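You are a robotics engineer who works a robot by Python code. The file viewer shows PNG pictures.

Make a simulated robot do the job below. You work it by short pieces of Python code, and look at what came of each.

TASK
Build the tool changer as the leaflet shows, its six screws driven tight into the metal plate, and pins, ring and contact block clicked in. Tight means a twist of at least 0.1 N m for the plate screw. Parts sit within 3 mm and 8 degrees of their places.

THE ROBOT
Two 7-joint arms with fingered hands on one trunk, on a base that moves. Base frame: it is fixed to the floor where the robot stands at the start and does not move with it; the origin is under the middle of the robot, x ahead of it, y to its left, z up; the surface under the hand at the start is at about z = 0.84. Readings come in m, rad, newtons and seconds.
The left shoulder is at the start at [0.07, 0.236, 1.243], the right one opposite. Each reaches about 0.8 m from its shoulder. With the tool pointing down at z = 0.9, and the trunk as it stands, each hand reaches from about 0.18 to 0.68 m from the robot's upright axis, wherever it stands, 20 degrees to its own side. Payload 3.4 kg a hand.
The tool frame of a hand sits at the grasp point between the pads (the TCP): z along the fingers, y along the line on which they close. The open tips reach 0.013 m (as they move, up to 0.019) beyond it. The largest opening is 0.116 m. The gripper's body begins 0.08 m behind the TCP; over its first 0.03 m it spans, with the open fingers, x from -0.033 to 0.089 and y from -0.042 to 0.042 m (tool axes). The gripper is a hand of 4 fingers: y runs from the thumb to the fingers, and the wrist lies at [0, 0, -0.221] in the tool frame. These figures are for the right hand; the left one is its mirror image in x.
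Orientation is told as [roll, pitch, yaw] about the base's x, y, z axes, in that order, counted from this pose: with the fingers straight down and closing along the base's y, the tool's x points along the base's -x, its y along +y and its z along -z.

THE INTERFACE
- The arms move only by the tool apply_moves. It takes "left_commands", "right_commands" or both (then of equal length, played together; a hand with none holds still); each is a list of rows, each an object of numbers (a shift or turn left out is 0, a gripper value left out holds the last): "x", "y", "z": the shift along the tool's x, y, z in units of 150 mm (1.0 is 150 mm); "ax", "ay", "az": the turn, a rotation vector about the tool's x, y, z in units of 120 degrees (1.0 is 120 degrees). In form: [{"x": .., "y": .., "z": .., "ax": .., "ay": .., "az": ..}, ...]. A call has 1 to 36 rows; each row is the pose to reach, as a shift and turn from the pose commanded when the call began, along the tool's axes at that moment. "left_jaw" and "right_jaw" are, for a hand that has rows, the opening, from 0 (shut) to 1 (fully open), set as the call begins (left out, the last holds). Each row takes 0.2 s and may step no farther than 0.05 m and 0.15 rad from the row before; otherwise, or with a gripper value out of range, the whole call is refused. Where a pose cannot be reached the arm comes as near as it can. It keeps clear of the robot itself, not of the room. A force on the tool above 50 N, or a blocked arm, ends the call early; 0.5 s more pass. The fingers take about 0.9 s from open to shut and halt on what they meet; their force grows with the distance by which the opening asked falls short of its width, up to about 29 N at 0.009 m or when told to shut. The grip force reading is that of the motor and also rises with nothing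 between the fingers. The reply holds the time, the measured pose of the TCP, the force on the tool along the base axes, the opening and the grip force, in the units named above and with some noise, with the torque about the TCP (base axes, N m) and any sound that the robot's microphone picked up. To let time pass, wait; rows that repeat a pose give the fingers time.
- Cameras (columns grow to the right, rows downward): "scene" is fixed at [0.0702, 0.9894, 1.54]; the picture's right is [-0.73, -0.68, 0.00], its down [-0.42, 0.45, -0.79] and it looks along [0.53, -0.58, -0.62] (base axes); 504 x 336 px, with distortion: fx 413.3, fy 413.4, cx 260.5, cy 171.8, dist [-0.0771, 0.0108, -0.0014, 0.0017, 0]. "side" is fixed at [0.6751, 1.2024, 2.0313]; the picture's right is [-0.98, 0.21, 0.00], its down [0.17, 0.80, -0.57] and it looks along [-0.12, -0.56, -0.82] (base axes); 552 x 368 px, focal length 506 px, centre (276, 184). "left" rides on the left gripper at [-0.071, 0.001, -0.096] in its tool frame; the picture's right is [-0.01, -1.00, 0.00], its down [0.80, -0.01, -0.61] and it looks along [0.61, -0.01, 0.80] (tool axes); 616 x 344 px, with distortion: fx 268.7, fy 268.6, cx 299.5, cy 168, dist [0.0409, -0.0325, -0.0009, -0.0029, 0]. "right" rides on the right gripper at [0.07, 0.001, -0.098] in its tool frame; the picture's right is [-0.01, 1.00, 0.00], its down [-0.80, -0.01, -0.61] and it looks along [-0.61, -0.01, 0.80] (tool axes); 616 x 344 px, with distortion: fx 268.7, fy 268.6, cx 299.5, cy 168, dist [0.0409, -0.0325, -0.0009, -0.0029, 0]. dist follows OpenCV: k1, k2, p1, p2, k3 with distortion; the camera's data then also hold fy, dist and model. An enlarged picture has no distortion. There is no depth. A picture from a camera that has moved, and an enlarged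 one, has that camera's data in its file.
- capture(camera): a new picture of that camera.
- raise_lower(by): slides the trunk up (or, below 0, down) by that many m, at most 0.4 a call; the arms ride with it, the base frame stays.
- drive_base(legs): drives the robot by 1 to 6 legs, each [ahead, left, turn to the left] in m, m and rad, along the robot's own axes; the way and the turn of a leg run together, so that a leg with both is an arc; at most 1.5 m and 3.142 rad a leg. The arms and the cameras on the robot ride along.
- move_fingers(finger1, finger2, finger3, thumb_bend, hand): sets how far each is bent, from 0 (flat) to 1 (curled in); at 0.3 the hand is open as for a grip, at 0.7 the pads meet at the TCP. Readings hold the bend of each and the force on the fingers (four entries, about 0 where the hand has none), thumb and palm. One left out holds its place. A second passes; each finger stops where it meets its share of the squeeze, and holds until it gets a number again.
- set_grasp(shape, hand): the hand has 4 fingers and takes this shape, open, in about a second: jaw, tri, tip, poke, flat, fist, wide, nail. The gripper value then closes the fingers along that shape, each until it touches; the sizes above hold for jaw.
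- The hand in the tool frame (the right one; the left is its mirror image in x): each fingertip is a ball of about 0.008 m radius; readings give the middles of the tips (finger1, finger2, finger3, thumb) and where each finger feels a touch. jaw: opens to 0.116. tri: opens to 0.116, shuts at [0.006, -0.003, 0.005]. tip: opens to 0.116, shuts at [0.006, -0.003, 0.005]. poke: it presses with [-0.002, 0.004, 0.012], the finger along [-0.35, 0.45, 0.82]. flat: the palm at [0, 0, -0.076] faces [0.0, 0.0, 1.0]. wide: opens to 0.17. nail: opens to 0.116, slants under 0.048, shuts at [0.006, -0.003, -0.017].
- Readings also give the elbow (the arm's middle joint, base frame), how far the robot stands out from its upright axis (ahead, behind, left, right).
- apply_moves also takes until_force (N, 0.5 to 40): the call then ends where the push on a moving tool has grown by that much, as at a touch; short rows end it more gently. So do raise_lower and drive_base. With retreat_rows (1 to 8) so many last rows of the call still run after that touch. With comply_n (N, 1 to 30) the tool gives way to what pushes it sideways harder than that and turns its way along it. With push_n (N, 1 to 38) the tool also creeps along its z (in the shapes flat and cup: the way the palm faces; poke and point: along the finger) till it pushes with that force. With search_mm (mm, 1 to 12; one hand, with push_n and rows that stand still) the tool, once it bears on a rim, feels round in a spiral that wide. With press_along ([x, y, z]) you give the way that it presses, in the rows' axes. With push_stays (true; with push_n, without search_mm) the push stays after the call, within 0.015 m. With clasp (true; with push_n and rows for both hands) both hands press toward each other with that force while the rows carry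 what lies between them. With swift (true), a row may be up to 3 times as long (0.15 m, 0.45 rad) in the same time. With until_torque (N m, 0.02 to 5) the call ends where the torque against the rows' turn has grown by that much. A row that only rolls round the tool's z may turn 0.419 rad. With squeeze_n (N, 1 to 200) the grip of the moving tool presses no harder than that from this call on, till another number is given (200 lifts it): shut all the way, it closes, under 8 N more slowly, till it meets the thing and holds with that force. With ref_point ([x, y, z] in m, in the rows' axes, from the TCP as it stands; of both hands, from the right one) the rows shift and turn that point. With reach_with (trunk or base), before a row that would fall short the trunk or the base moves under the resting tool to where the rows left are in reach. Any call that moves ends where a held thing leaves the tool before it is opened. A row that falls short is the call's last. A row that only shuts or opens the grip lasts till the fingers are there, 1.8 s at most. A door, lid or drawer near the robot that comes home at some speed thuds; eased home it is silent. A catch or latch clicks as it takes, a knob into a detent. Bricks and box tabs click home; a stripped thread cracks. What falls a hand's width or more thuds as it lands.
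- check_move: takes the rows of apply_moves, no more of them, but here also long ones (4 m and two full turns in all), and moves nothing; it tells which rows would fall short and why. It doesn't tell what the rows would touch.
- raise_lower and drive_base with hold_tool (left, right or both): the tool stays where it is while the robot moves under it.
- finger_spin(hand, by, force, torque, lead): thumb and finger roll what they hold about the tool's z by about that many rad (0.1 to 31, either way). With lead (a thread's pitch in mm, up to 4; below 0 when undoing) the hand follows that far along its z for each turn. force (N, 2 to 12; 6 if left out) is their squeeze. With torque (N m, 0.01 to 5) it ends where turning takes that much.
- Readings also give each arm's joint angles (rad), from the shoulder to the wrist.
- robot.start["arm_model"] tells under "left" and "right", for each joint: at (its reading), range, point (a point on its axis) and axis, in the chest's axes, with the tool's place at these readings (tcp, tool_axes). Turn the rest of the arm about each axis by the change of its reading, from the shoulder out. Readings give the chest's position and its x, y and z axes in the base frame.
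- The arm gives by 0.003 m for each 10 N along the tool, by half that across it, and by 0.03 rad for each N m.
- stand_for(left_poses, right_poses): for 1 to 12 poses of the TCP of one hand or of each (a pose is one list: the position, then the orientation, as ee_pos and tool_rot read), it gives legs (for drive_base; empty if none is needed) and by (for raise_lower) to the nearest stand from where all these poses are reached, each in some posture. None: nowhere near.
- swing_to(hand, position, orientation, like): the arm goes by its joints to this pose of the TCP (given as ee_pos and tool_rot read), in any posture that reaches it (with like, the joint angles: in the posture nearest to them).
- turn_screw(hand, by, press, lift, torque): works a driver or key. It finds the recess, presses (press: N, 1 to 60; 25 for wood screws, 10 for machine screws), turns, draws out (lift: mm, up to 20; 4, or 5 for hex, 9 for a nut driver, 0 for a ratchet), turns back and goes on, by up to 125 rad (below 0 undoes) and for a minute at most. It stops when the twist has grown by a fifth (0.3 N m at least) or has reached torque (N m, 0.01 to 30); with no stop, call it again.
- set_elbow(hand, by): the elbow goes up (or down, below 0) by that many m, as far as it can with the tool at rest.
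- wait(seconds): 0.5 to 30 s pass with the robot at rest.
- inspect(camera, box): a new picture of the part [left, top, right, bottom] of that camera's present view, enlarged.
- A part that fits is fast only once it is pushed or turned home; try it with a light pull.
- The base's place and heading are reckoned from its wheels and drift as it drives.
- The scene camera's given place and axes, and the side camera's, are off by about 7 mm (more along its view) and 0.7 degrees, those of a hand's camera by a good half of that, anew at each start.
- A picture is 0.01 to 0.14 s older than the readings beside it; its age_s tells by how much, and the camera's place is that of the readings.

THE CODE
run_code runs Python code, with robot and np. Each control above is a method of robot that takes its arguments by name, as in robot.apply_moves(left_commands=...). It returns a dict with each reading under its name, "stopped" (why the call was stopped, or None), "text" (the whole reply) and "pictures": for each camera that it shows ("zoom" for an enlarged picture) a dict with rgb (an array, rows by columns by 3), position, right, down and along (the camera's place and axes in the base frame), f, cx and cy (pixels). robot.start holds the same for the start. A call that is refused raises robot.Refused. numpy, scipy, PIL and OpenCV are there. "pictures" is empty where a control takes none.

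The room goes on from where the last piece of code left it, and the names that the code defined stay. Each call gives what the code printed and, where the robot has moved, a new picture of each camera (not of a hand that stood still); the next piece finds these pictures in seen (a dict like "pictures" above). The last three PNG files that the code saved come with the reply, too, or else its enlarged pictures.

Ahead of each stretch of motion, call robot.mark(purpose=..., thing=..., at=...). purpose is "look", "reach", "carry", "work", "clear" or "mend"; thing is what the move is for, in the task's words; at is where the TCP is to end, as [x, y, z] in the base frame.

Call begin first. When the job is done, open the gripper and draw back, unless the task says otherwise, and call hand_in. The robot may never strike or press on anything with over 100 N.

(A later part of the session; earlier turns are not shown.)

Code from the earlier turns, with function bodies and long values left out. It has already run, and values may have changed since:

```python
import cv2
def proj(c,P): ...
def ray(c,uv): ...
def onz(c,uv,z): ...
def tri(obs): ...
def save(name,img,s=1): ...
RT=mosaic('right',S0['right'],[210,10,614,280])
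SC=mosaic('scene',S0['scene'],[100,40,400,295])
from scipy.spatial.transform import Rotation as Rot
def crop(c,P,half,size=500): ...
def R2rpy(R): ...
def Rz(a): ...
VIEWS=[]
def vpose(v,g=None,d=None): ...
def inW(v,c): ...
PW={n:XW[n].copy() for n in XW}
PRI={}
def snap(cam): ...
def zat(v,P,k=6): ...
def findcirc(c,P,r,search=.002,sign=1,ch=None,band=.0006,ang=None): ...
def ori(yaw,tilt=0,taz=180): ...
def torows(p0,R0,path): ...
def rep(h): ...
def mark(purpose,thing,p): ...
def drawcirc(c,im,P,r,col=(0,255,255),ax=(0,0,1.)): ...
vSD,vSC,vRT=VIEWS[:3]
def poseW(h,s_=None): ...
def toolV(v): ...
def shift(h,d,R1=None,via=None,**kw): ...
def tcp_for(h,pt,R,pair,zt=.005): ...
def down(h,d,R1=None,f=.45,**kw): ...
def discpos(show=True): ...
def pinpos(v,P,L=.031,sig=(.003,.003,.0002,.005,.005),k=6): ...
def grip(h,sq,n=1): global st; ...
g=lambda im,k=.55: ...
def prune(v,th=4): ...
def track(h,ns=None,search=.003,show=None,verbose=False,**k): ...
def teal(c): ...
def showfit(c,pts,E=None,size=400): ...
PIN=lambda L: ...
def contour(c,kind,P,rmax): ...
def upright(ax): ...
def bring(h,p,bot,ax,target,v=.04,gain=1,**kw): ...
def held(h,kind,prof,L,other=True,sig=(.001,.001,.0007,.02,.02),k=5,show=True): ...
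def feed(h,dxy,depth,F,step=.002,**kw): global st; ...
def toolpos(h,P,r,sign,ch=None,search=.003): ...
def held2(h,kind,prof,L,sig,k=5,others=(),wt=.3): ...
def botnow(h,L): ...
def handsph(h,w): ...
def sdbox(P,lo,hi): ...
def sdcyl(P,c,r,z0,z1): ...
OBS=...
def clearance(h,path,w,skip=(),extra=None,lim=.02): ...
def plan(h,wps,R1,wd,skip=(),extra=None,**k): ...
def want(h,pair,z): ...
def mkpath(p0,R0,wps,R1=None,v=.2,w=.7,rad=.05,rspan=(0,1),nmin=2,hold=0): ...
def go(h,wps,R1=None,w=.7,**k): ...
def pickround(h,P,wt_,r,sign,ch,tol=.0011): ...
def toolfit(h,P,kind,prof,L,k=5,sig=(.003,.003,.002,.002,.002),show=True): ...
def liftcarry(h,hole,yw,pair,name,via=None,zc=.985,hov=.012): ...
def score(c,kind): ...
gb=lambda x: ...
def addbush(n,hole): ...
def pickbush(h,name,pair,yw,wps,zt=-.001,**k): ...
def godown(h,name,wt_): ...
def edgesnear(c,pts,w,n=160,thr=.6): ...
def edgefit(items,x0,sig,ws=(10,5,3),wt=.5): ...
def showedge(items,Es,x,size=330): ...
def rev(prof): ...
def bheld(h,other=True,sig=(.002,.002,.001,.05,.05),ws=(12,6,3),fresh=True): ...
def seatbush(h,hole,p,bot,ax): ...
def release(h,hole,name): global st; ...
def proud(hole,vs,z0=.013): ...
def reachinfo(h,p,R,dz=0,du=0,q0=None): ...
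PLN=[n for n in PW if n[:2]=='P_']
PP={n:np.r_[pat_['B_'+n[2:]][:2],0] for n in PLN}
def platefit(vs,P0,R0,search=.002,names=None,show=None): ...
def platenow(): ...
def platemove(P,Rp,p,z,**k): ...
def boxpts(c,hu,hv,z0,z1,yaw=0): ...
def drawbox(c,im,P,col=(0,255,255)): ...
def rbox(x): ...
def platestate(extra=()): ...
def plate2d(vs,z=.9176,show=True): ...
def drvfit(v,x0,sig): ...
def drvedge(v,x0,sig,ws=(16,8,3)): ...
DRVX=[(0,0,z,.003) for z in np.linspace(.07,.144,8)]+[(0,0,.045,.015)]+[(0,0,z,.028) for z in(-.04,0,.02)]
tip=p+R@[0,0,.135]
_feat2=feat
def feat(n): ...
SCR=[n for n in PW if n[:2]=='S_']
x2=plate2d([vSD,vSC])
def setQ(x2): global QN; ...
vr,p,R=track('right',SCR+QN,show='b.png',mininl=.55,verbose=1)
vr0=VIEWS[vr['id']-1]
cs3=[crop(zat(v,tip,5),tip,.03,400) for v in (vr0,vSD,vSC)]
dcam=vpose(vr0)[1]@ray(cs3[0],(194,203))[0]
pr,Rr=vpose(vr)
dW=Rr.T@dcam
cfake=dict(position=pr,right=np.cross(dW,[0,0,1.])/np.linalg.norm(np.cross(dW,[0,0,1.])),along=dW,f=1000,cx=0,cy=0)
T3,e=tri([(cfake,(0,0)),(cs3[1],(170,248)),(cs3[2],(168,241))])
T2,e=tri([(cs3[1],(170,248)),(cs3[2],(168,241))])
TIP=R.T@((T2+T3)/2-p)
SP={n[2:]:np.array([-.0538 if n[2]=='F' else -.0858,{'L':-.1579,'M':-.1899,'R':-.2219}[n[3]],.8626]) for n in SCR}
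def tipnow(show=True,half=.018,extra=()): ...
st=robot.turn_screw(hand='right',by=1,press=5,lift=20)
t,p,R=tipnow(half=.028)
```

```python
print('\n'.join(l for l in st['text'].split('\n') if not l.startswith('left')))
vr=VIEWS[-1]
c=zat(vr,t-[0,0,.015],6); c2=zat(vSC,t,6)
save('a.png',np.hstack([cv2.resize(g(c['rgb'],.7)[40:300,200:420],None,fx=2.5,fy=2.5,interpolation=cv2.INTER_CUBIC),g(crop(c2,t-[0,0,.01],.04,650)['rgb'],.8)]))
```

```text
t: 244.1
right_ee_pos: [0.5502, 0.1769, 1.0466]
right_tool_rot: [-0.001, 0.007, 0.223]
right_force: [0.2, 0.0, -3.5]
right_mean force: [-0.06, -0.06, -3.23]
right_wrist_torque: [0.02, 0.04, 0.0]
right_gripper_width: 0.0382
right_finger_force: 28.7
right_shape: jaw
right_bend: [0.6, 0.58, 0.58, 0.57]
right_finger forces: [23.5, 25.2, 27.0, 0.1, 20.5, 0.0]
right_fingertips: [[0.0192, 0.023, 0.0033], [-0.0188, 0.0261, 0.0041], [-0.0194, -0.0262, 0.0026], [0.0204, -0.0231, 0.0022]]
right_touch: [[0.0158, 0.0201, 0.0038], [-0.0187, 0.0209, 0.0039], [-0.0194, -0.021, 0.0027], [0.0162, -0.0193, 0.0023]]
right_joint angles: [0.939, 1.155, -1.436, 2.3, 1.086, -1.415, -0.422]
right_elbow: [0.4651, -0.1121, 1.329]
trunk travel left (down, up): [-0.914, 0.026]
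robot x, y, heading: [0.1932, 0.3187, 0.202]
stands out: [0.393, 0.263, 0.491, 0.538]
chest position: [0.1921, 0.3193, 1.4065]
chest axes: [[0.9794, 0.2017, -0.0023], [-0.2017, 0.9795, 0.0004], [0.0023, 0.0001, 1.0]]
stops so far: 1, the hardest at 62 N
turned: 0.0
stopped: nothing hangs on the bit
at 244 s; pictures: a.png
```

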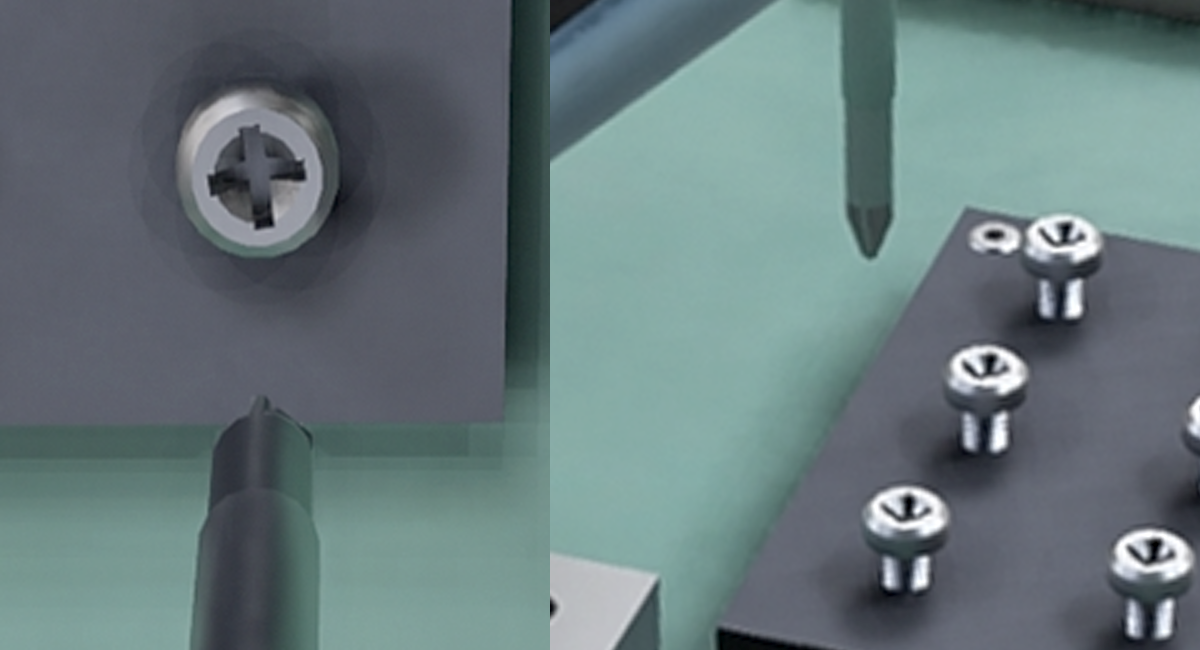

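```python
BIT=[(.0004,0),(.0027,.0062),(.0027,.018),(.003,.019),(.003,.034)]
def bitfit(extra=(),sig=(.0015,.0015,.001,.004,.004),ws=(6,3,2),prof=BIT,show=True,cams=('side','scene')):
    global TIP
    v,p,R=track('right',QN); t=p+R@TIP; ax=R@DAX
    vs=[v]+[snap(k) for k in cams]+list(extra); items=[(zat(u,t+[0,0,.012],6),rev(prof)) for u in vs]; items=[i for i in items if i[0] is not None]
    x,Es,q=edgefit(items,np.r_[t,-ax[1],ax[0]],sig,ws)
    if show: showedge(items,Es,x,300)
    print('  bit',np.round(x[:3]*1000,2),'lean',np.round(np.degrees([x[4],-x[3]]),2),q,'tool',np.round(R.T@(x[:3]-p)*1000,2)); return x,p,R
DAX=np.array([.009,0,-1.]); TIP=TIP+[-.0006,0,0]
x,p,R=bitfit(sig=(.0015,.0015,.001,.02,.02))
```

```text
seen right 4 [ -52.97 -155.74 1046.18] [-0.08  0.36  0.26] d [ 0.9 -0.2  0.1 -0.4 -0.5 -0.1]
  bit [ -49.69 -155.6   902.06] lean [ 0.07 -1.08] [77, 137, 115] tool [ -4.19   0.33 144.09]
at 244 s; pictures: a.png
```

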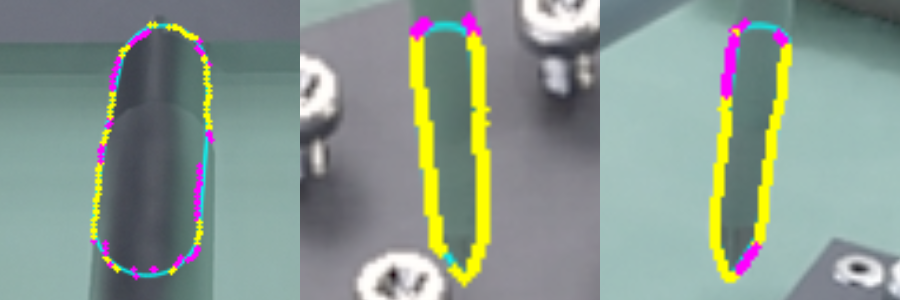

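```python
TIP=R.T@(x[:3]-p); DAX=R.T@Rot.from_rotvec([x[3],x[4],0]).apply([0,0,1.]); print(DAX)
def headfit(n,v,extra=()):
    P=SP[n]; items=[(zat(u,P,6),rev([(.00375,0)])) for u in (v,)+tuple(extra)]
    c=items[0][0]; f=findcirc(c,P,.00375,.001,-1); print('  head',np.round(f['P']*1000,2),round(f['r']*1000,2),f['inl']); return f['P']
vr=[v for v in VIEWS if v['cam']=='right'][-1]
H=headfit('FL',vr)
Q=upright(R@DAX); d=H+[0,0,.004]-Q@(x[:3]-p)-p; _,Rm=poseW('right')
mark('mend','screw',p+d)
down('right',d,Q@Rm,v=.06,rspan=(0,.6),quiet=True)
x,p,R=bitfit(); print((x[:3]-H)*1000)
```

```text
[ 0.0052 -0.0202 -0.9998]
  head [ -53.22 -158.55  862.6 ] 3.59 0.4027777777777778
  seen right 4 [ -56.3  -155.32 1010.92] [-1.07  0.54  0.29] d [ 0.4 -0.8  0.4  1.2 -0.9 -0.3]
  bit [ -53.54 -157.53  867.03] lean [ 0.17 -0.23] [65, 125, 115] tool [ -4.12   0.47 143.87]
[-0.3268  1.0172  4.4335]
at 246 s; pictures: scene, right, side, a.png
```

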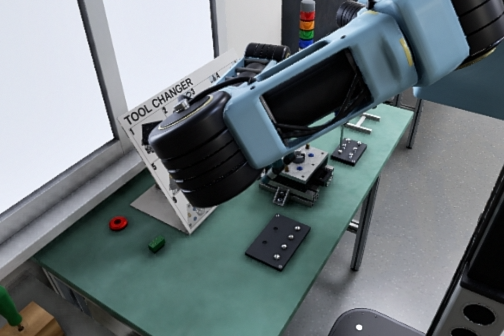

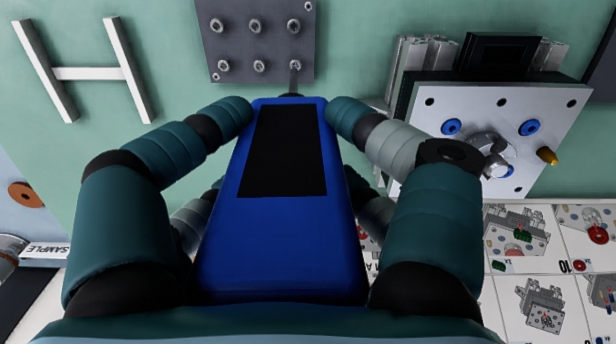

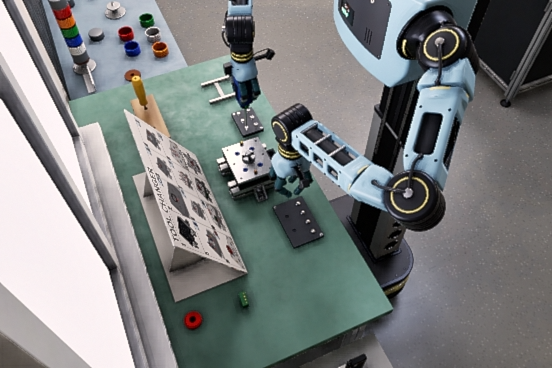

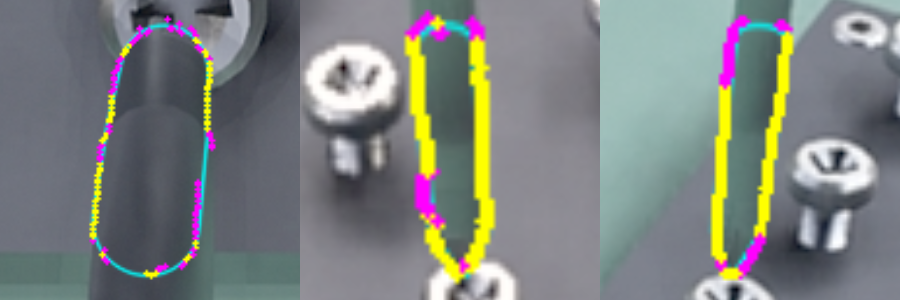

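```python
feed('right',[0,-.0004],.012,4,step=.0015)
t,p,R=tipnow(half=.014)
```

```text
right t 247.2 W [ -54.5 -156.1 1007.4] rpy [-1.13  0.52  0.31] F [-0.4  0.1 -0.7] T [-0.02 -0.05  0.01] w 0.038 ff [23.4, 25.5, 27.2, 0.1, 20.7, 0.0] stop stopped in row 5 (right hand): the force on the tool changed by as much as was asked; the commanded pose now lies on the row's line, as far along as the tool got
   tips [[19.2, 23.0, 3.3], [-18.8, 26.1, 4.1], [-19.4, -26.2, 2.6], [20.4, -23.1, 2.2]] q [0.876, 1.108, -1.485, 2.225, 0.984, -1.363, -0.417] elbow [-0.19 -0.41  1.32] chest z 1.4065
   > right_touch: [[0.015, 0.0199, 0.0036], [-0.0194, 0.0205, 0.0043], [-0.0186, -0.0202, 0.0032], [0.0161, -0.0188, 0.0023]]
   > right joints allow a turn about the tool's z of: [4.538, -2.618]
   > stops so far: 1, the hardest at 62 N
   > stopped in row 5 (right hand): the force on the tool changed by as much as was asked; the commanded pose now lies on the row's line, as far along as the tool got
  seen right 4 [ -54.88 -156.26 1007.83] [-1.07  0.48  0.32] d [-0.4 -0.2  0.4  1.2 -0.4  0.1]
  tip [ -51.9 -158.6  863.7]
at 247 s; pictures: scene, side, a.png
```

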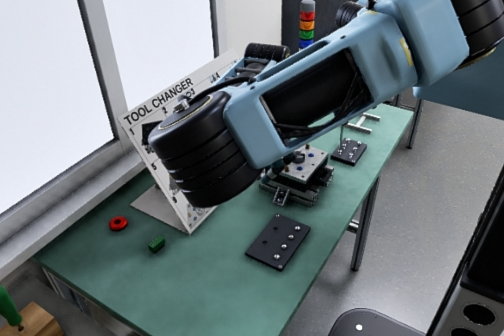

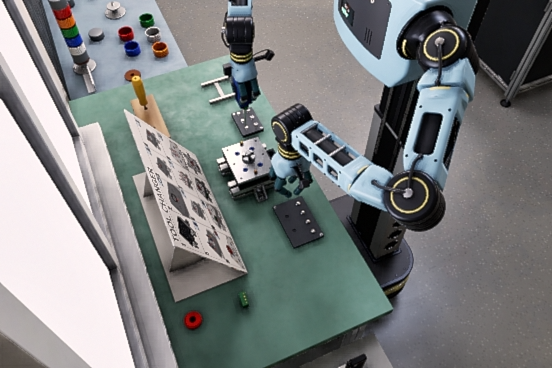

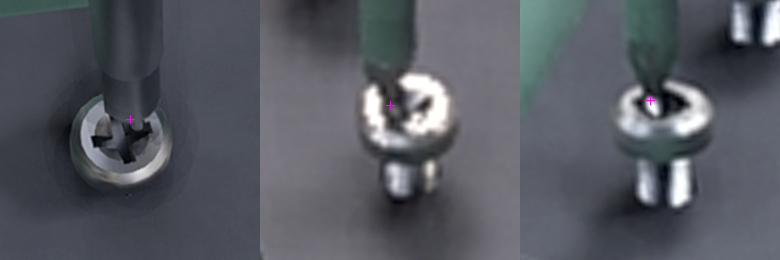

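```python
p,R=poseW('right'); d=np.r_[(SP['FL']-t)[:2],0]
st=robot.apply_moves(right_commands=torows(p,R,[(p+d*k/4,R) for k in(1,2,3,4,4,4)]),push_n=4); rep('right')
t,p,R=tipnow(half=.014)
```

```text
right t 248.5 W [ -55.5 -155.4 1007.4] rpy [-1.15  0.36  0.28] F [ 0.3 -1.   0.6] T [-0.07 -0.07  0.04] w 0.038 ff [23.2, 25.8, 27.6, 0.1, 20.7, 0.0] stop None
   tips [[19.2, 23.0, 3.3], [-18.8, 26.1, 4.1], [-19.4, -26.2, 2.6], [20.4, -23.1, 2.2]] q [0.874, 1.105, -1.487, 2.227, 0.981, -1.365, -0.412] elbow [-0.19 -0.41  1.32] chest z 1.4081
   > left_mean force: [-0.37, 0.34, -0.47]
   > right_mean force: [0.19, -0.57, 0.99]
   > right_touch: [[0.0148, 0.0199, 0.0042], [-0.0188, 0.0214, 0.0042], [-0.0198, -0.0208, 0.0031], [0.0157, -0.0195, 0.0027]]
   > right joints allow a turn about the tool's z of: [3.491, -2.618]
   > stops so far: 1, the hardest at 62 N
  seen right 4 [ -55.75 -155.41 1007.64] [-1.14  0.38  0.3 ] d [-0.3 -0.1  0.3  0.1  0.4  0.4]
  tip [ -52.5 -157.9  863.6]
at 249 s; pictures: scene, side, a.png
```

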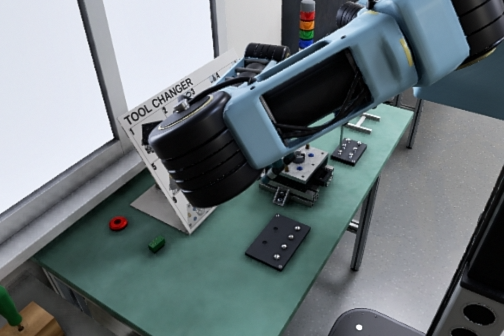

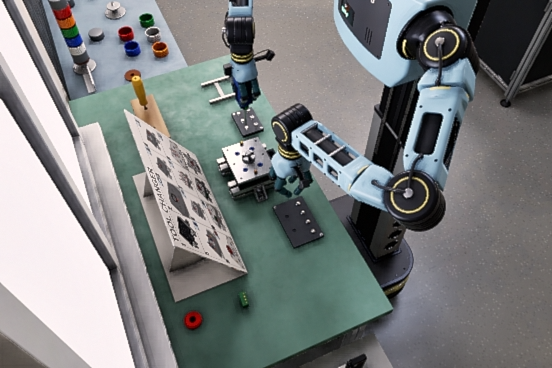

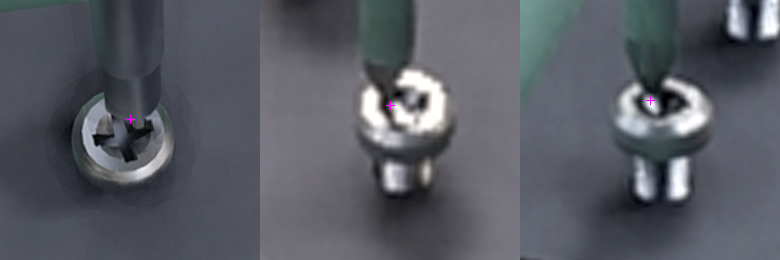

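```python
p,R=poseW('right'); d=np.array([-.0022,0,0])
st=robot.apply_moves(right_commands=torows(p,R,[(p+d*k/4,R) for k in(1,2,3,4,4,4)]),push_n=2.5); rep('right')
t,p,R=tipnow(half=.014)
```

```text
right t 250.0 W [ -59.1 -154.3 1005.6] rpy [-1.12  0.42  0.33] F [-0.6 -0.9 -2.5] T [ 0.    0.01 -0.  ] w 0.0379 ff [23.4, 25.3, 27.0, 0.0, 20.6, 0.0] stop None
   tips [[19.2, 23.0, 3.3], [-18.8, 26.1, 4.1], [-19.4, -26.2, 2.6], [20.4, -23.1, 2.2]] q [0.866, 1.107, -1.492, 2.234, 0.969, -1.361, -0.403] elbow [-0.2  -0.41  1.31] chest z 1.4081
   > left_mean force: [0.19, -0.23, -0.3]
   > right_mean force: [0.57, 0.13, -2.83]
   > right_touch: [[0.016, 0.0196, 0.0041], [-0.0186, 0.0204, 0.0037], [-0.019, -0.0208, 0.0023], [0.0159, -0.0188, 0.003]]
   > right joints allow a turn about the tool's z of: [3.491, -2.618]
   > stops so far: 1, the hardest at 62 N
  seen right 4 [ -59.23 -154.77 1005.26] [-1.14  0.42  0.3 ] d [ 0.  -0.5 -0.3 -0.3 -0.1 -0.5]
  tip [ -56.1 -157.3  861.2]
at 250 s; pictures: scene, right, side, a.png
```

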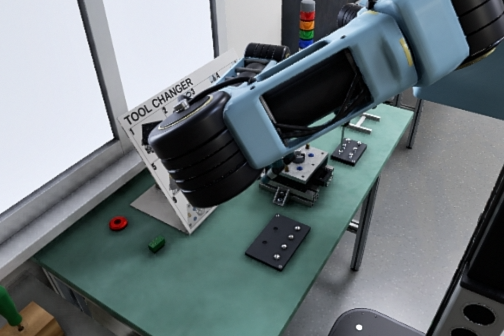

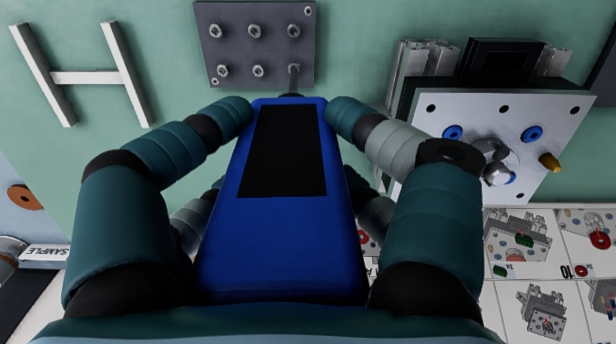

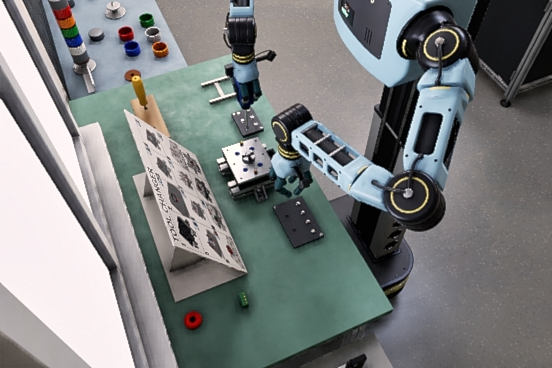

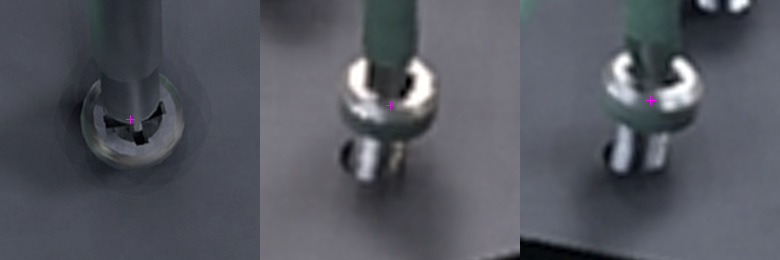

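```python
mark('work','screw',p+[.002,0,.02])
shift('right',[.0016,-.0005,.02],via=[.0016,-.0005,.001],v=.02,rad=.002)
t,p,R=tipnow(half=.026)
```

```text
right t 251.9 W [ -58.5 -154.6 1023.8] rpy [-1.16  0.38  0.39] F [ 0.6  0.3 -3.5] T [0.04 0.02 0.  ] w 0.0379 ff [23.3, 25.3, 27.0, 0.0, 20.5, 0.0] stop None
   tips [[19.2, 23.0, 3.3], [-18.8, 26.1, 4.1], [-19.4, -26.2, 2.6], [20.4, -23.1, 2.2]] q [0.892, 1.126, -1.464, 2.272, 1.012, -1.4, -0.403] elbow [-0.2  -0.41  1.32] chest z 1.4081
   > right_touch: [[0.0149, 0.02, 0.0038], [-0.0185, 0.0219, 0.0038], [-0.019, -0.0207, 0.0032], [0.0164, -0.0186, 0.0013]]
   > right joints allow a turn about the tool's z of: [3.491, -2.618]
   > stops so far: 1, the hardest at 62 N
  seen right 4 [ -57.98 -154.72 1024.06] [-1.17  0.37  0.3 ] d [ 0.5  0.   0.2 -0.  -0.  -1.5]
  tip [ -54.7 -157.3  880. ]
at 252 s; pictures: scene, right, side, a.png
```

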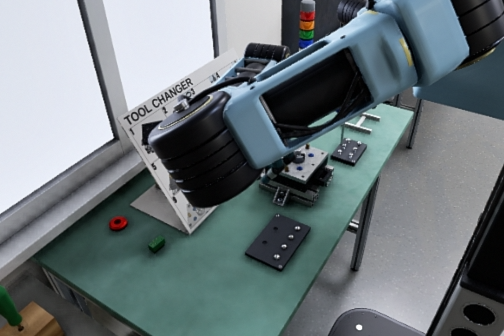

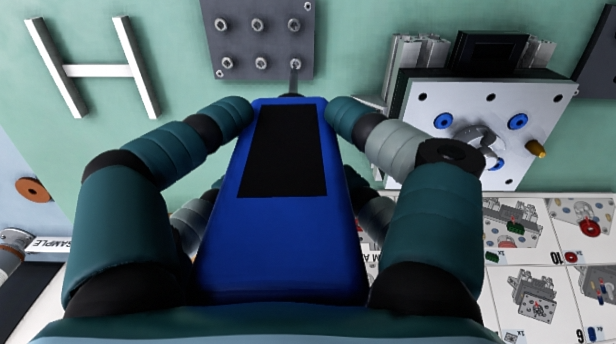

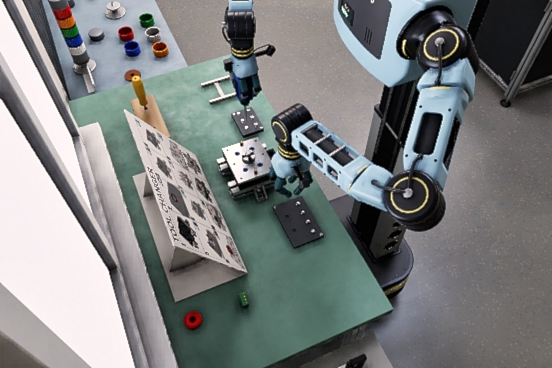

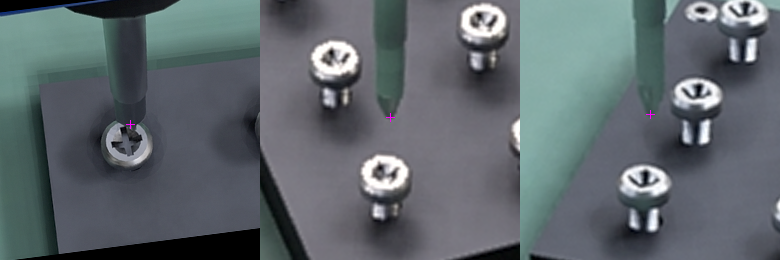

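```python
vr=[v for v in VIEWS if v['cam']=='right'][-1]
def headfit(n,v,show=False):
    P=SP[n]+[0,0,.0007]; c=zat(v,P,6); items=[(c,rev([(.0037,0)])),(c,rev([(.0037,0),(.005,-.0013),(.005,-.0045)]))]
    best=None
    for du in(-.0008,0,.0008):
        for dv in(-.0008,0,.0008):
            x,Es,q=edgefit(items,np.r_[P+[du,dv,0],0,0],(.001,.001,1e-5,.03,.03),(4,2))
            if best is None or sum(q)>sum(best[2]): best=(x,Es,q)
    x,Es,q=best
    if show: showedge(items,Es,x,250)
    print('  head',np.round(x[:3]*1000,2),q); return x[:3]
H=headfit('FL',vr)
mark('mend','screw',p-[0,0,.02])
down('right',H+[0,0,.002]-t,v=.04,quiet=True)
t,p,R=tipnow(half=.014); print((t-H)*1000)
```

```text
head [ -53.71 -157.14  863.3 ] [74, 63]
  seen right 4 [ -56.94 -154.94 1011.03] [-1.22  0.41  0.28] d [ 0.3  0.3 -0.   0.3 -0.7  0. ]
  tip [ -53.8 -157.7  866.9]
[-0.0619 -0.528   3.6379]
at 253 s; pictures: scene, right, side, a.png
```

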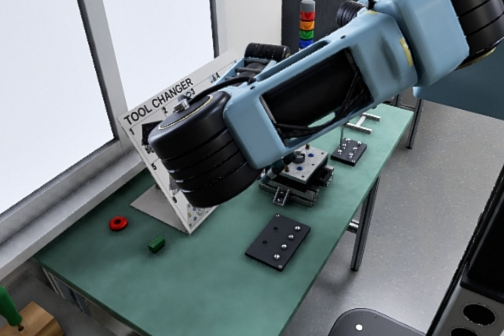

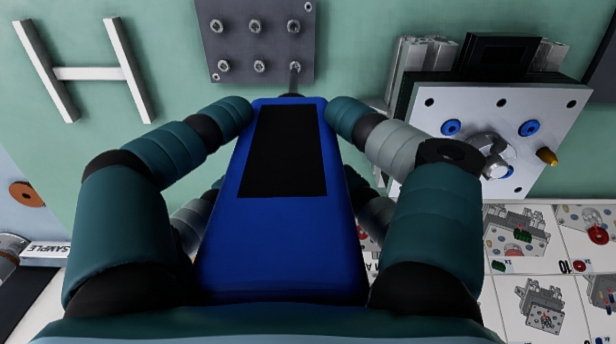

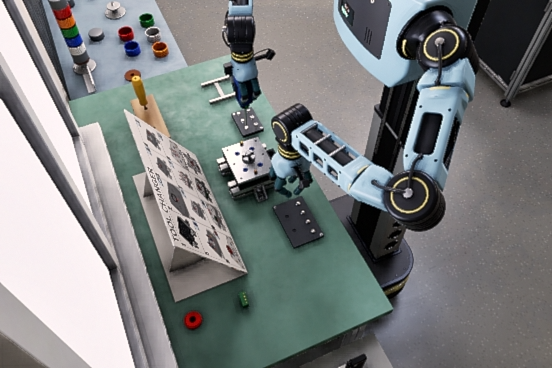

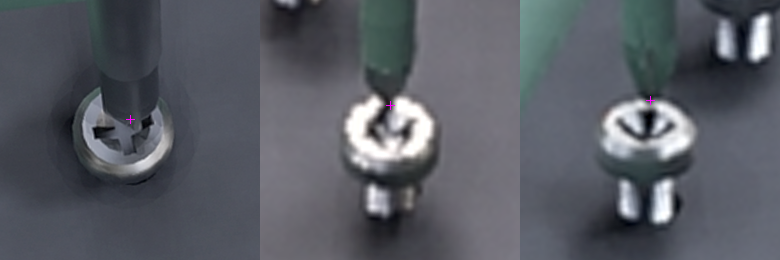

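```python
p,R=poseW('right'); d=np.array([0,.0003,-.003])
st=robot.apply_moves(right_commands=torows(p,R,[(p+d*k/2,R) for k in(1,2,2,2,2,2,2)]),push_n=5); rep('right')
t,p,R=tipnow(half=.014)
```

```text
right t 254.6 W [ -56.9 -153.  1004.2] rpy [-1.31  0.37  0.42] F [-0.3 -0.2  1.9] T [ 0.03 -0.01  0.  ] w 0.0379 ff [23.4, 25.9, 27.2, 0.0, 20.9, 0.1] stop None
   tips [[19.2, 23.0, 3.3], [-18.8, 26.1, 4.1], [-19.4, -26.2, 2.6], [20.4, -23.1, 2.2]] q [0.862, 1.101, -1.484, 2.224, 0.972, -1.363, -0.412] elbow [-0.2  -0.41  1.31] chest z 1.4081
   > left_mean force: [-0.07, 0.41, 0.23]
   > right_mean force: [-0.1, 0.2, 2.27]
   > right_touch: [[0.0146, 0.0191, 0.0029], [-0.0193, 0.0207, 0.0039], [-0.0191, -0.0214, 0.003], [0.0154, -0.0188, 0.0016]]
   > right joints allow a turn about the tool's z of: [4.538, -2.618]
   > stops so far: 1, the hardest at 62 N
  seen right 4 [ -56.92 -154.17 1004.92] [-1.21  0.38  0.35] d [ 0.5 -1.2  0.7  1.8  0.6 -1.4]
  tip [ -53.7 -156.9  860.8]
at 260 s; pictures: scene, right, side, a.png
```

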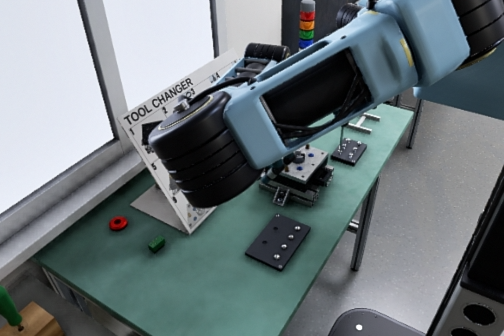

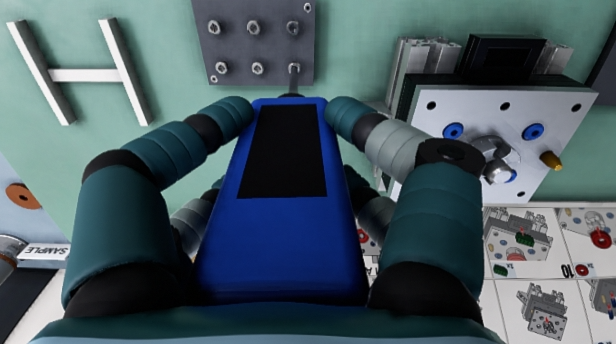

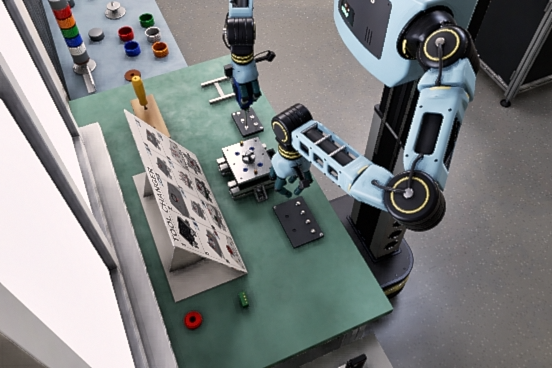

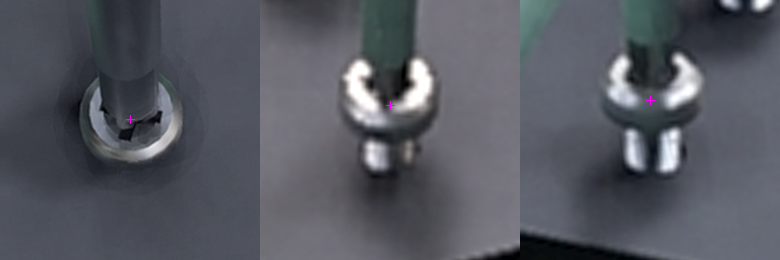

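```python
mark('work','screw',p+[0,0,.02])
shift('right',[0,-.0004,.008],v=.01)
t,p,R=tipnow(half=.016)
```

```text
right t 261.7 W [ -56.4 -153.6 1011.9] rpy [-1.12  0.4   0.31] F [ 0.3 -0.2 -2.9] T [0.03 0.02 0.01] w 0.0376 ff [23.1, 25.7, 26.8, 0.0, 21.1, 0.0] stop None
   tips [[19.2, 23.0, 3.3], [-18.8, 26.1, 4.1], [-18.9, -26.3, 4.3], [20.4, -23.1, 2.2]] q [0.871, 1.108, -1.473, 2.239, 0.986, -1.379, -0.408] elbow [-0.19 -0.41  1.31] chest z 1.4081
   > right_touch: [[0.0153, 0.0202, 0.0043], [-0.0191, 0.0211, 0.0038], [-0.0187, -0.021, 0.0041], [0.0166, -0.0188, 0.0018]]
   > right joints allow a turn about the tool's z of: [3.491, -2.618]
   > stops so far: 1, the hardest at 62 N
  seen right 4 [ -56.68 -154.38 1011.72] [-1.16  0.42  0.29] d [-0.1 -0.8 -0.2 -0.8  0.2 -0.4]
  tip [ -53.5 -157.   867.6]
at 262 s; pictures: scene, right, side, a.png
```

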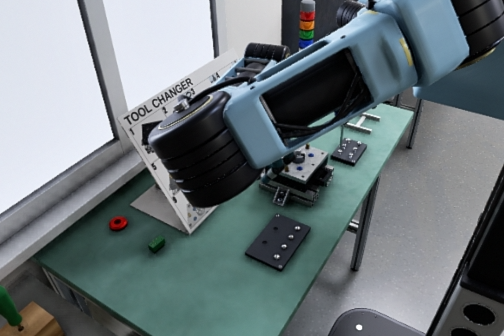

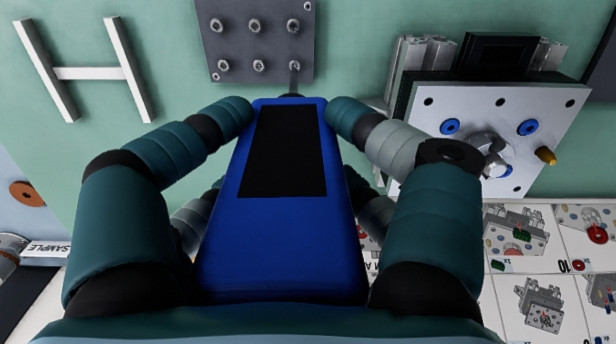

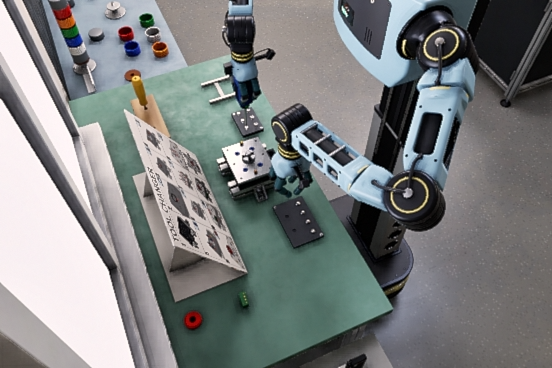

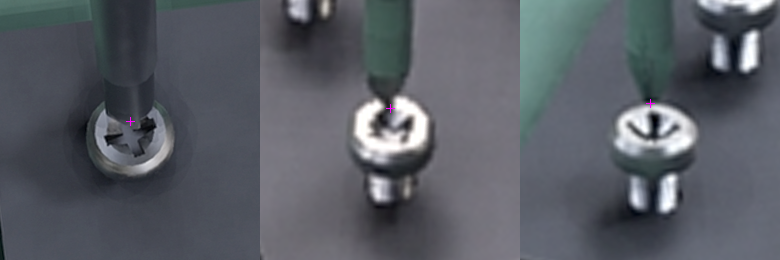

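```python
vr=[v for v in VIEWS if v['cam']=='right'][-1]
c=zat(vr,t,6); u=proj(c,t).astype(int)
a=cv2.resize(g(c['rgb'],.6)[max(0,u[1]-70):u[1]+70,u[0]-70:u[0]+70],(560,560),interpolation=cv2.INTER_CUBIC)
vl=snap('left'); c2=zat(vl,t,6)
b=g(crop(c2,t,.03,560)['rgb'],.7) if c2 is not None else a*0
save('a.png',np.hstack([a,b]))
```

```text
at 262 s; pictures: a.png
```

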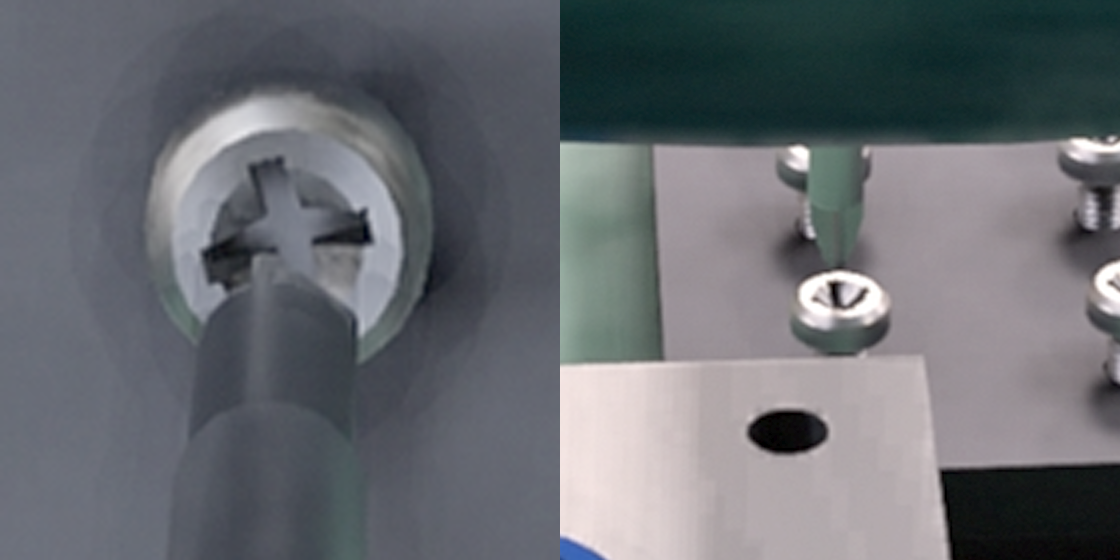

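```python
DH,e=tri([(inW(vSC,SC),(1043,386)),(inW(vRT,RT),(771,1224))]); print(DH,e)
p,R=poseW('right'); R1=Rz(-90)@upright(R@DAX)@R; R1=Rz(-90-np.degrees(R2rpy(R1)[2]))@R1
tgt=np.r_[DH[:2],.9095+.012]-R1@TIP; wp=[p+[0,0,.04],[.1,-.2,1.095],tgt+[0,0,.025],tgt]
plan('right',wp,R1,.04,rad=.03,rspan=(.1,.8),extra=DRVX)
mark('carry','electric driver',tgt-[0,0,.076])
go('right',wp,R1,v=.17,rad=.03,rspan=(.1,.8),quiet=True)
def holeaim():
    v=snap('right'); p,R=toolV(v); t=p+R@TIP
    c=zat(v,np.r_[DH[:2],.9095],6); f=findcirc(c,np.r_[DH[:2],.9095],.0045,.005,1)
    print('  tip',np.round(t*1000,1),'hole',np.round(f['P']*1000,1),round(f['r']*1000,2),f['inl'])
    im=g(c['rgb'],.8); drawcirc(c,im,f['P'],f['r']); cv2.drawMarker(im,tuple(np.round(proj(c,t)).astype(int).tolist()),(255,0,255),cv2.MARKER_CROSS,9,1); save('a.png',im[:,150:470]); return t,f['P']
t,Hh=holeaim()
```

```text
[ 0.2102 -0.2274  0.9088] [0.0001 0.0001]
  clearance {'block': (8.6, 1.0, 144), 'stray': (11.9, 0.0, 144), 'screws': (1.9, 0.0, 144)}
   17 rows every row is in reach
  tip [ 209.9 -229.   920.9] hole [ 209.8 -227.4  909.5] 5.01 0.5277777777777778
at 266 s; pictures: scene, right, side, a.png
```

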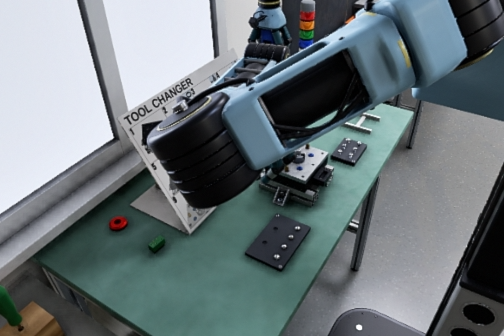

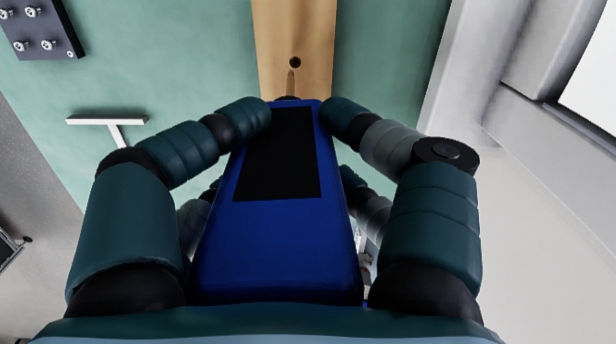

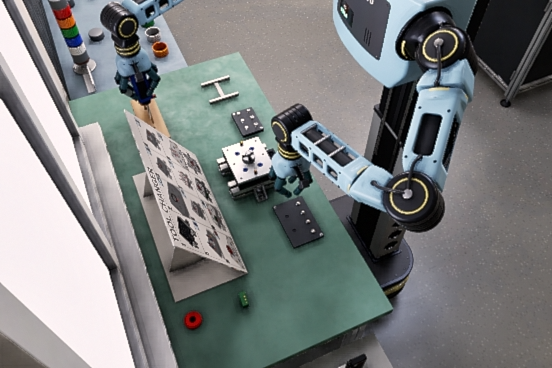

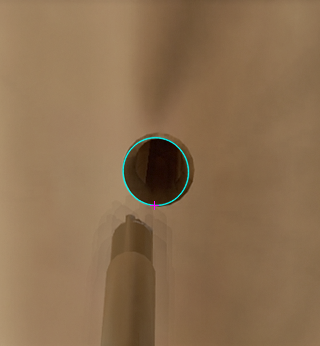

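```python
rep('right')
v=snap('right'); p,R=toolV(v); t=p+R@(TIP+[-.002,-.0038,0])
cs3=[crop(zat(u,t,6),t,.03,400) for u in (v,vSD,vSC)]
save('a.png',np.hstack([g(c['rgb'],.8) for c in cs3]))
```

```text
right t 265.8 W [ 211.7 -225.7 1065. ] rpy [ -0.86   0.36 -89.95] F [ 0.6  0.2 -2.9] T [ 0.04  0.02 -0.02] w 0.033 ff [20.1, 23.2, 32.3, 0.0, 13.5, 0.1] stop None
   tips [[18.9, 20.3, 3.3], [-18.8, 24.6, 3.7], [-19.4, -26.7, 3.8], [19.6, -14.9, 0.7]] q [1.159, 0.581, -1.189, 1.005, 1.213, -1.518, 0.356] elbow [-0.08 -0.31  1.32] chest z 1.4058
   > right_touch: [[0.0152, 0.0169, 0.0026], [-0.0193, 0.0196, 0.0029], [-0.0177, -0.0215, 0.0042], [0.0155, -0.015, 0.0003]]
   > right joints allow a turn about the tool's z of: [2.618, -3.316]
   > stops so far: 1, the hardest at 62 N
at 266 s; pictures: a.png
```

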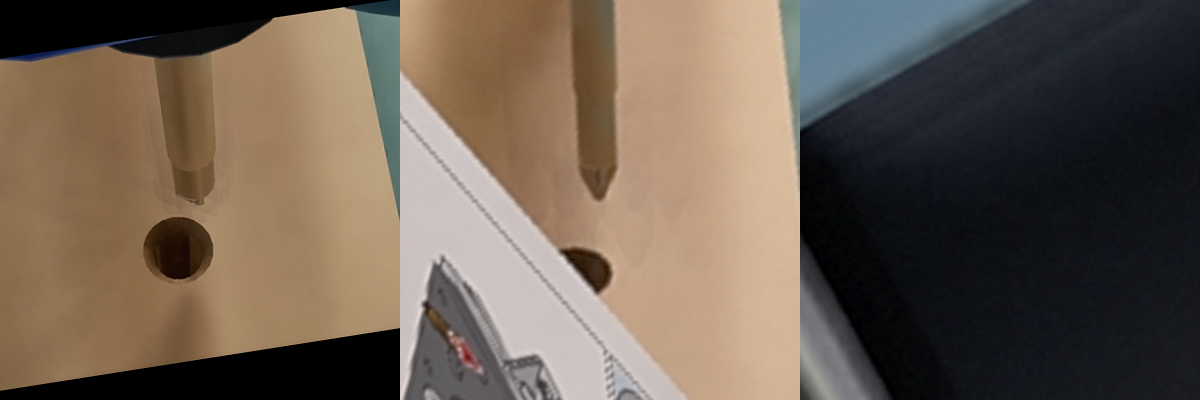

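```python
T3,e=tri([(cs3[0],(199,202)),(cs3[1],(199,199))]); Hh=onz(cs3[0],(178,250),.9092); TIP=R.T@(T3-p); print(T3*1000,e*1000,Hh*1000,TIP*1000)
items=[(zat(u,T3+[0,0,.012],6),rev(BIT)) for u in (v,vSD)]
ax0=R@(np.array([-.001,0,-.073])-TIP); ax0/=np.linalg.norm(ax0)
x,Es,q=edgefit(items,np.r_[T3,-ax0[1],ax0[0]],(.0005,.0005,.0005,.01,.01),(4,2)); print(x*1000,q,np.degrees(ax0[:2]),np.degrees([x[4],-x[3]]))
ax=(ax0+Rot.from_rotvec([x[3],x[4],0]).apply([0,0,1.]))/2; ax/=np.linalg.norm(ax); DAX=R.T@ax
bring('right',p,T3,ax,Hh+[0,0,.003],quiet=True)
t,Hh=holeaim()
```

```text
[ 206.3128 -230.4947  921.7305] [0.0259 0.0259] [ 210.2218 -227.1375  909.2   ] [ -5.6633  -3.2728 143.3109]
[ 206.3391 -231.1786  921.506    -2.5603   26.4825] [43, 142] [1.7258 0.8799] [1.5173 0.1467]
  shift [-0.1  2.1 -9.4]
  tip [ 209.6 -226.8  913.3] hole [ 209.2 -226.5  909.5] 4.88 0.4722222222222222
at 267 s; pictures: scene, right, side, a.png
```

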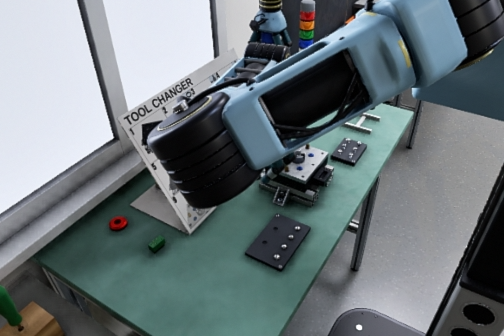

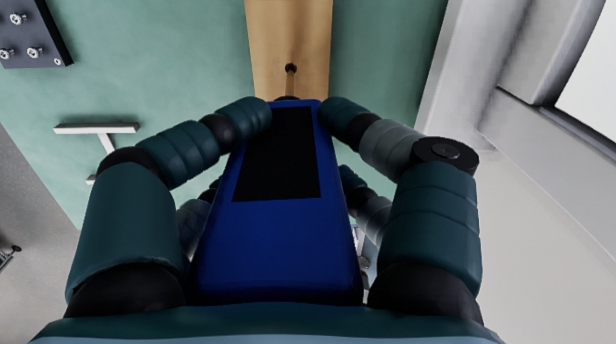

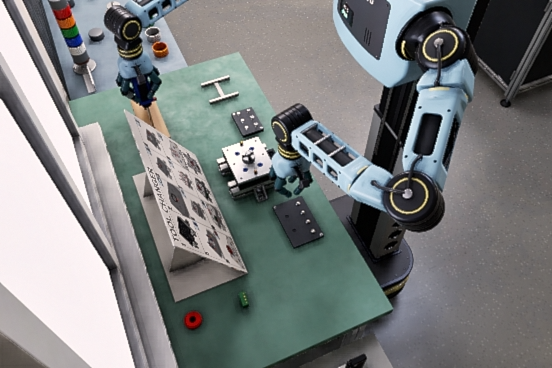

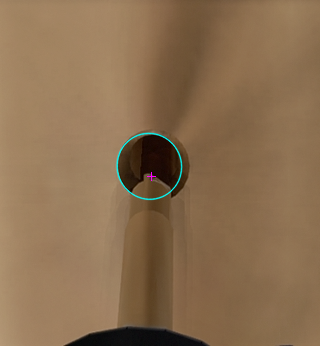

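```python
import inspect as _i
print(st.keys())
print(poseW('right'))
print(OBS.keys())
```

```text
dict_keys(['stopped', 'text', 't', 'left_ee_pos', 'left_tool_rot', 'left_force', 'left_wrist_torque', 'left_gripper_width', 'left_finger_force', 'left_shape', 'left_bend', 'left_finger forces', 'left_fingertips', 'left_joint angles', 'left_elbow', 'right_ee_pos', 'right_tool_rot', 'right_force', 'right_wrist_torque', 'right_gripper_width', 'right_finger_force', 'right_shape', 'right_bend', 'right_finger forces', 'right_fingertips', 'right_touch', 'right_joint angles', 'right_elbow', "right joints allow a turn about the tool's z of", 'trunk travel left (down, up)', 'robot x, y, heading', 'stands out', 'chest position', 'chest axes', 'stops so far', 'pictures'])
(array([ 0.2111, -0.2229,  1.0567]), array([[-0.0006,  0.9999,  0.0123],
       [ 0.9999,  0.0004,  0.0123],
       [ 0.0123,  0.0123, -0.9998]]))
dict_keys(['leaflet', 'table', 'fixture', 'rails', 'rod', 'pinR', 'pinL', 'block', 'yellow', 'stray', 'screws', 'utray', 'balls', 'brL', 'cb', 'ring', 'leftbench', 'bNL', 'bFL', 'bFR', 'bNR', 'boss'])
at 267 s; pictures: none, as the robot has not moved
```

```python
p,R=poseW('right')
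t,hp=holeaim()
print(np.round((R@DAX),4))
mark('carry','blue electric driver back into its block',p+[0,0,-.068])
feed('right',(hp-t)[:2],.072,6,step=.004)
```

```text
tip [ 209.6 -226.8  913.3] hole [ 209.2 -226.5  909.5] 4.88 0.4722222222222222
[0.001  0.0028 1.    ]
right t 271.2 W [ 213.  -220.6  989.1] rpy [  0.68   0.58 -89.91] F [ 0.4  0.3 -1.3] T [0.07 0.05 0.  ] w 0.0322 ff [20.2, 22.9, 33.9, 0.1, 13.5, 0.0] stop stopped in row 19 (right hand): the force on the tool changed by as much as was asked; the commanded pose now lies on the row's line, as far along as the tool got
   tips [[19.3, 18.6, 2.8], [-19.6, 23.9, 2.4], [-19.4, -26.7, 3.8], [19.6, -14.9, 0.7]] q [1.063, 0.492, -1.222, 0.838, 1.183, -1.326, 0.293] elbow [-0.08 -0.29  1.29] chest z 1.4074
   > right_touch: [[0.0149, 0.0153, 0.003], [-0.0184, 0.0185, 0.003], [-0.0181, -0.0237, 0.0044], [0.0157, -0.0153, -0.0003]]
   > right joints allow a turn about the tool's z of: [2.793, -3.316]
   > stops so far: 1, the hardest at 62 N
   > stopped in row 19 (right hand): the force on the tool changed by as much as was asked; the commanded pose now lies on the row's line, as far along as the tool got
at 271 s; pictures: scene, right, side, a.png
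```

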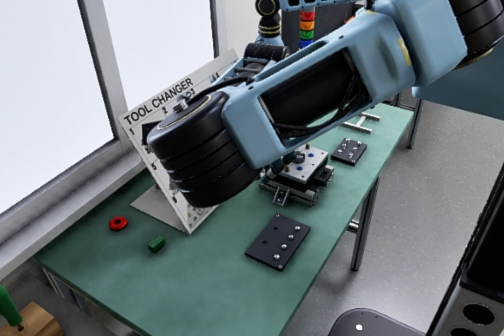

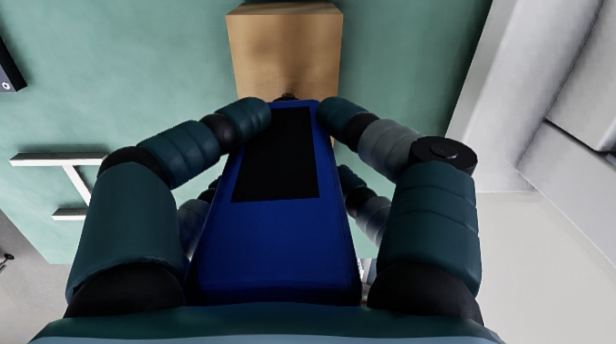

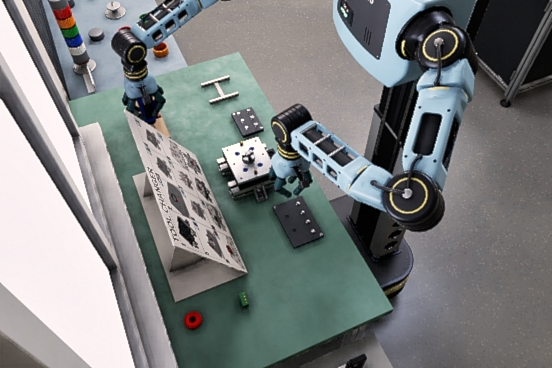

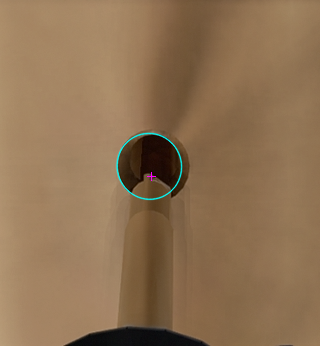

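```python
OBS['blue']=lambda P:sdbox(P,PW['blue']-[.021,.021,.135],PW['blue']+[.021,.021,0])
print(PW['blue'])
p,R=poseW('right'); R1=ori(0)
tgt=tcp_for('right',SP['NL'],R1,'far')+[0,0,0]; print(tgt)
wps=[p+[0,0,.115],[.03,-.195,1.09],np.r_[tgt[:2],.925]]
plan('right',wps,R1,.066,rspan=(.25,.9),rad=.04)
```

```text
[ 0.2081 -0.2272  1.0652]
[-0.105  -0.1579  0.8676]
  clearance {'blue': (-2.8, 0.0, -80)}
   18 rows every row is in reach
at 271 s; pictures: scene, side
```

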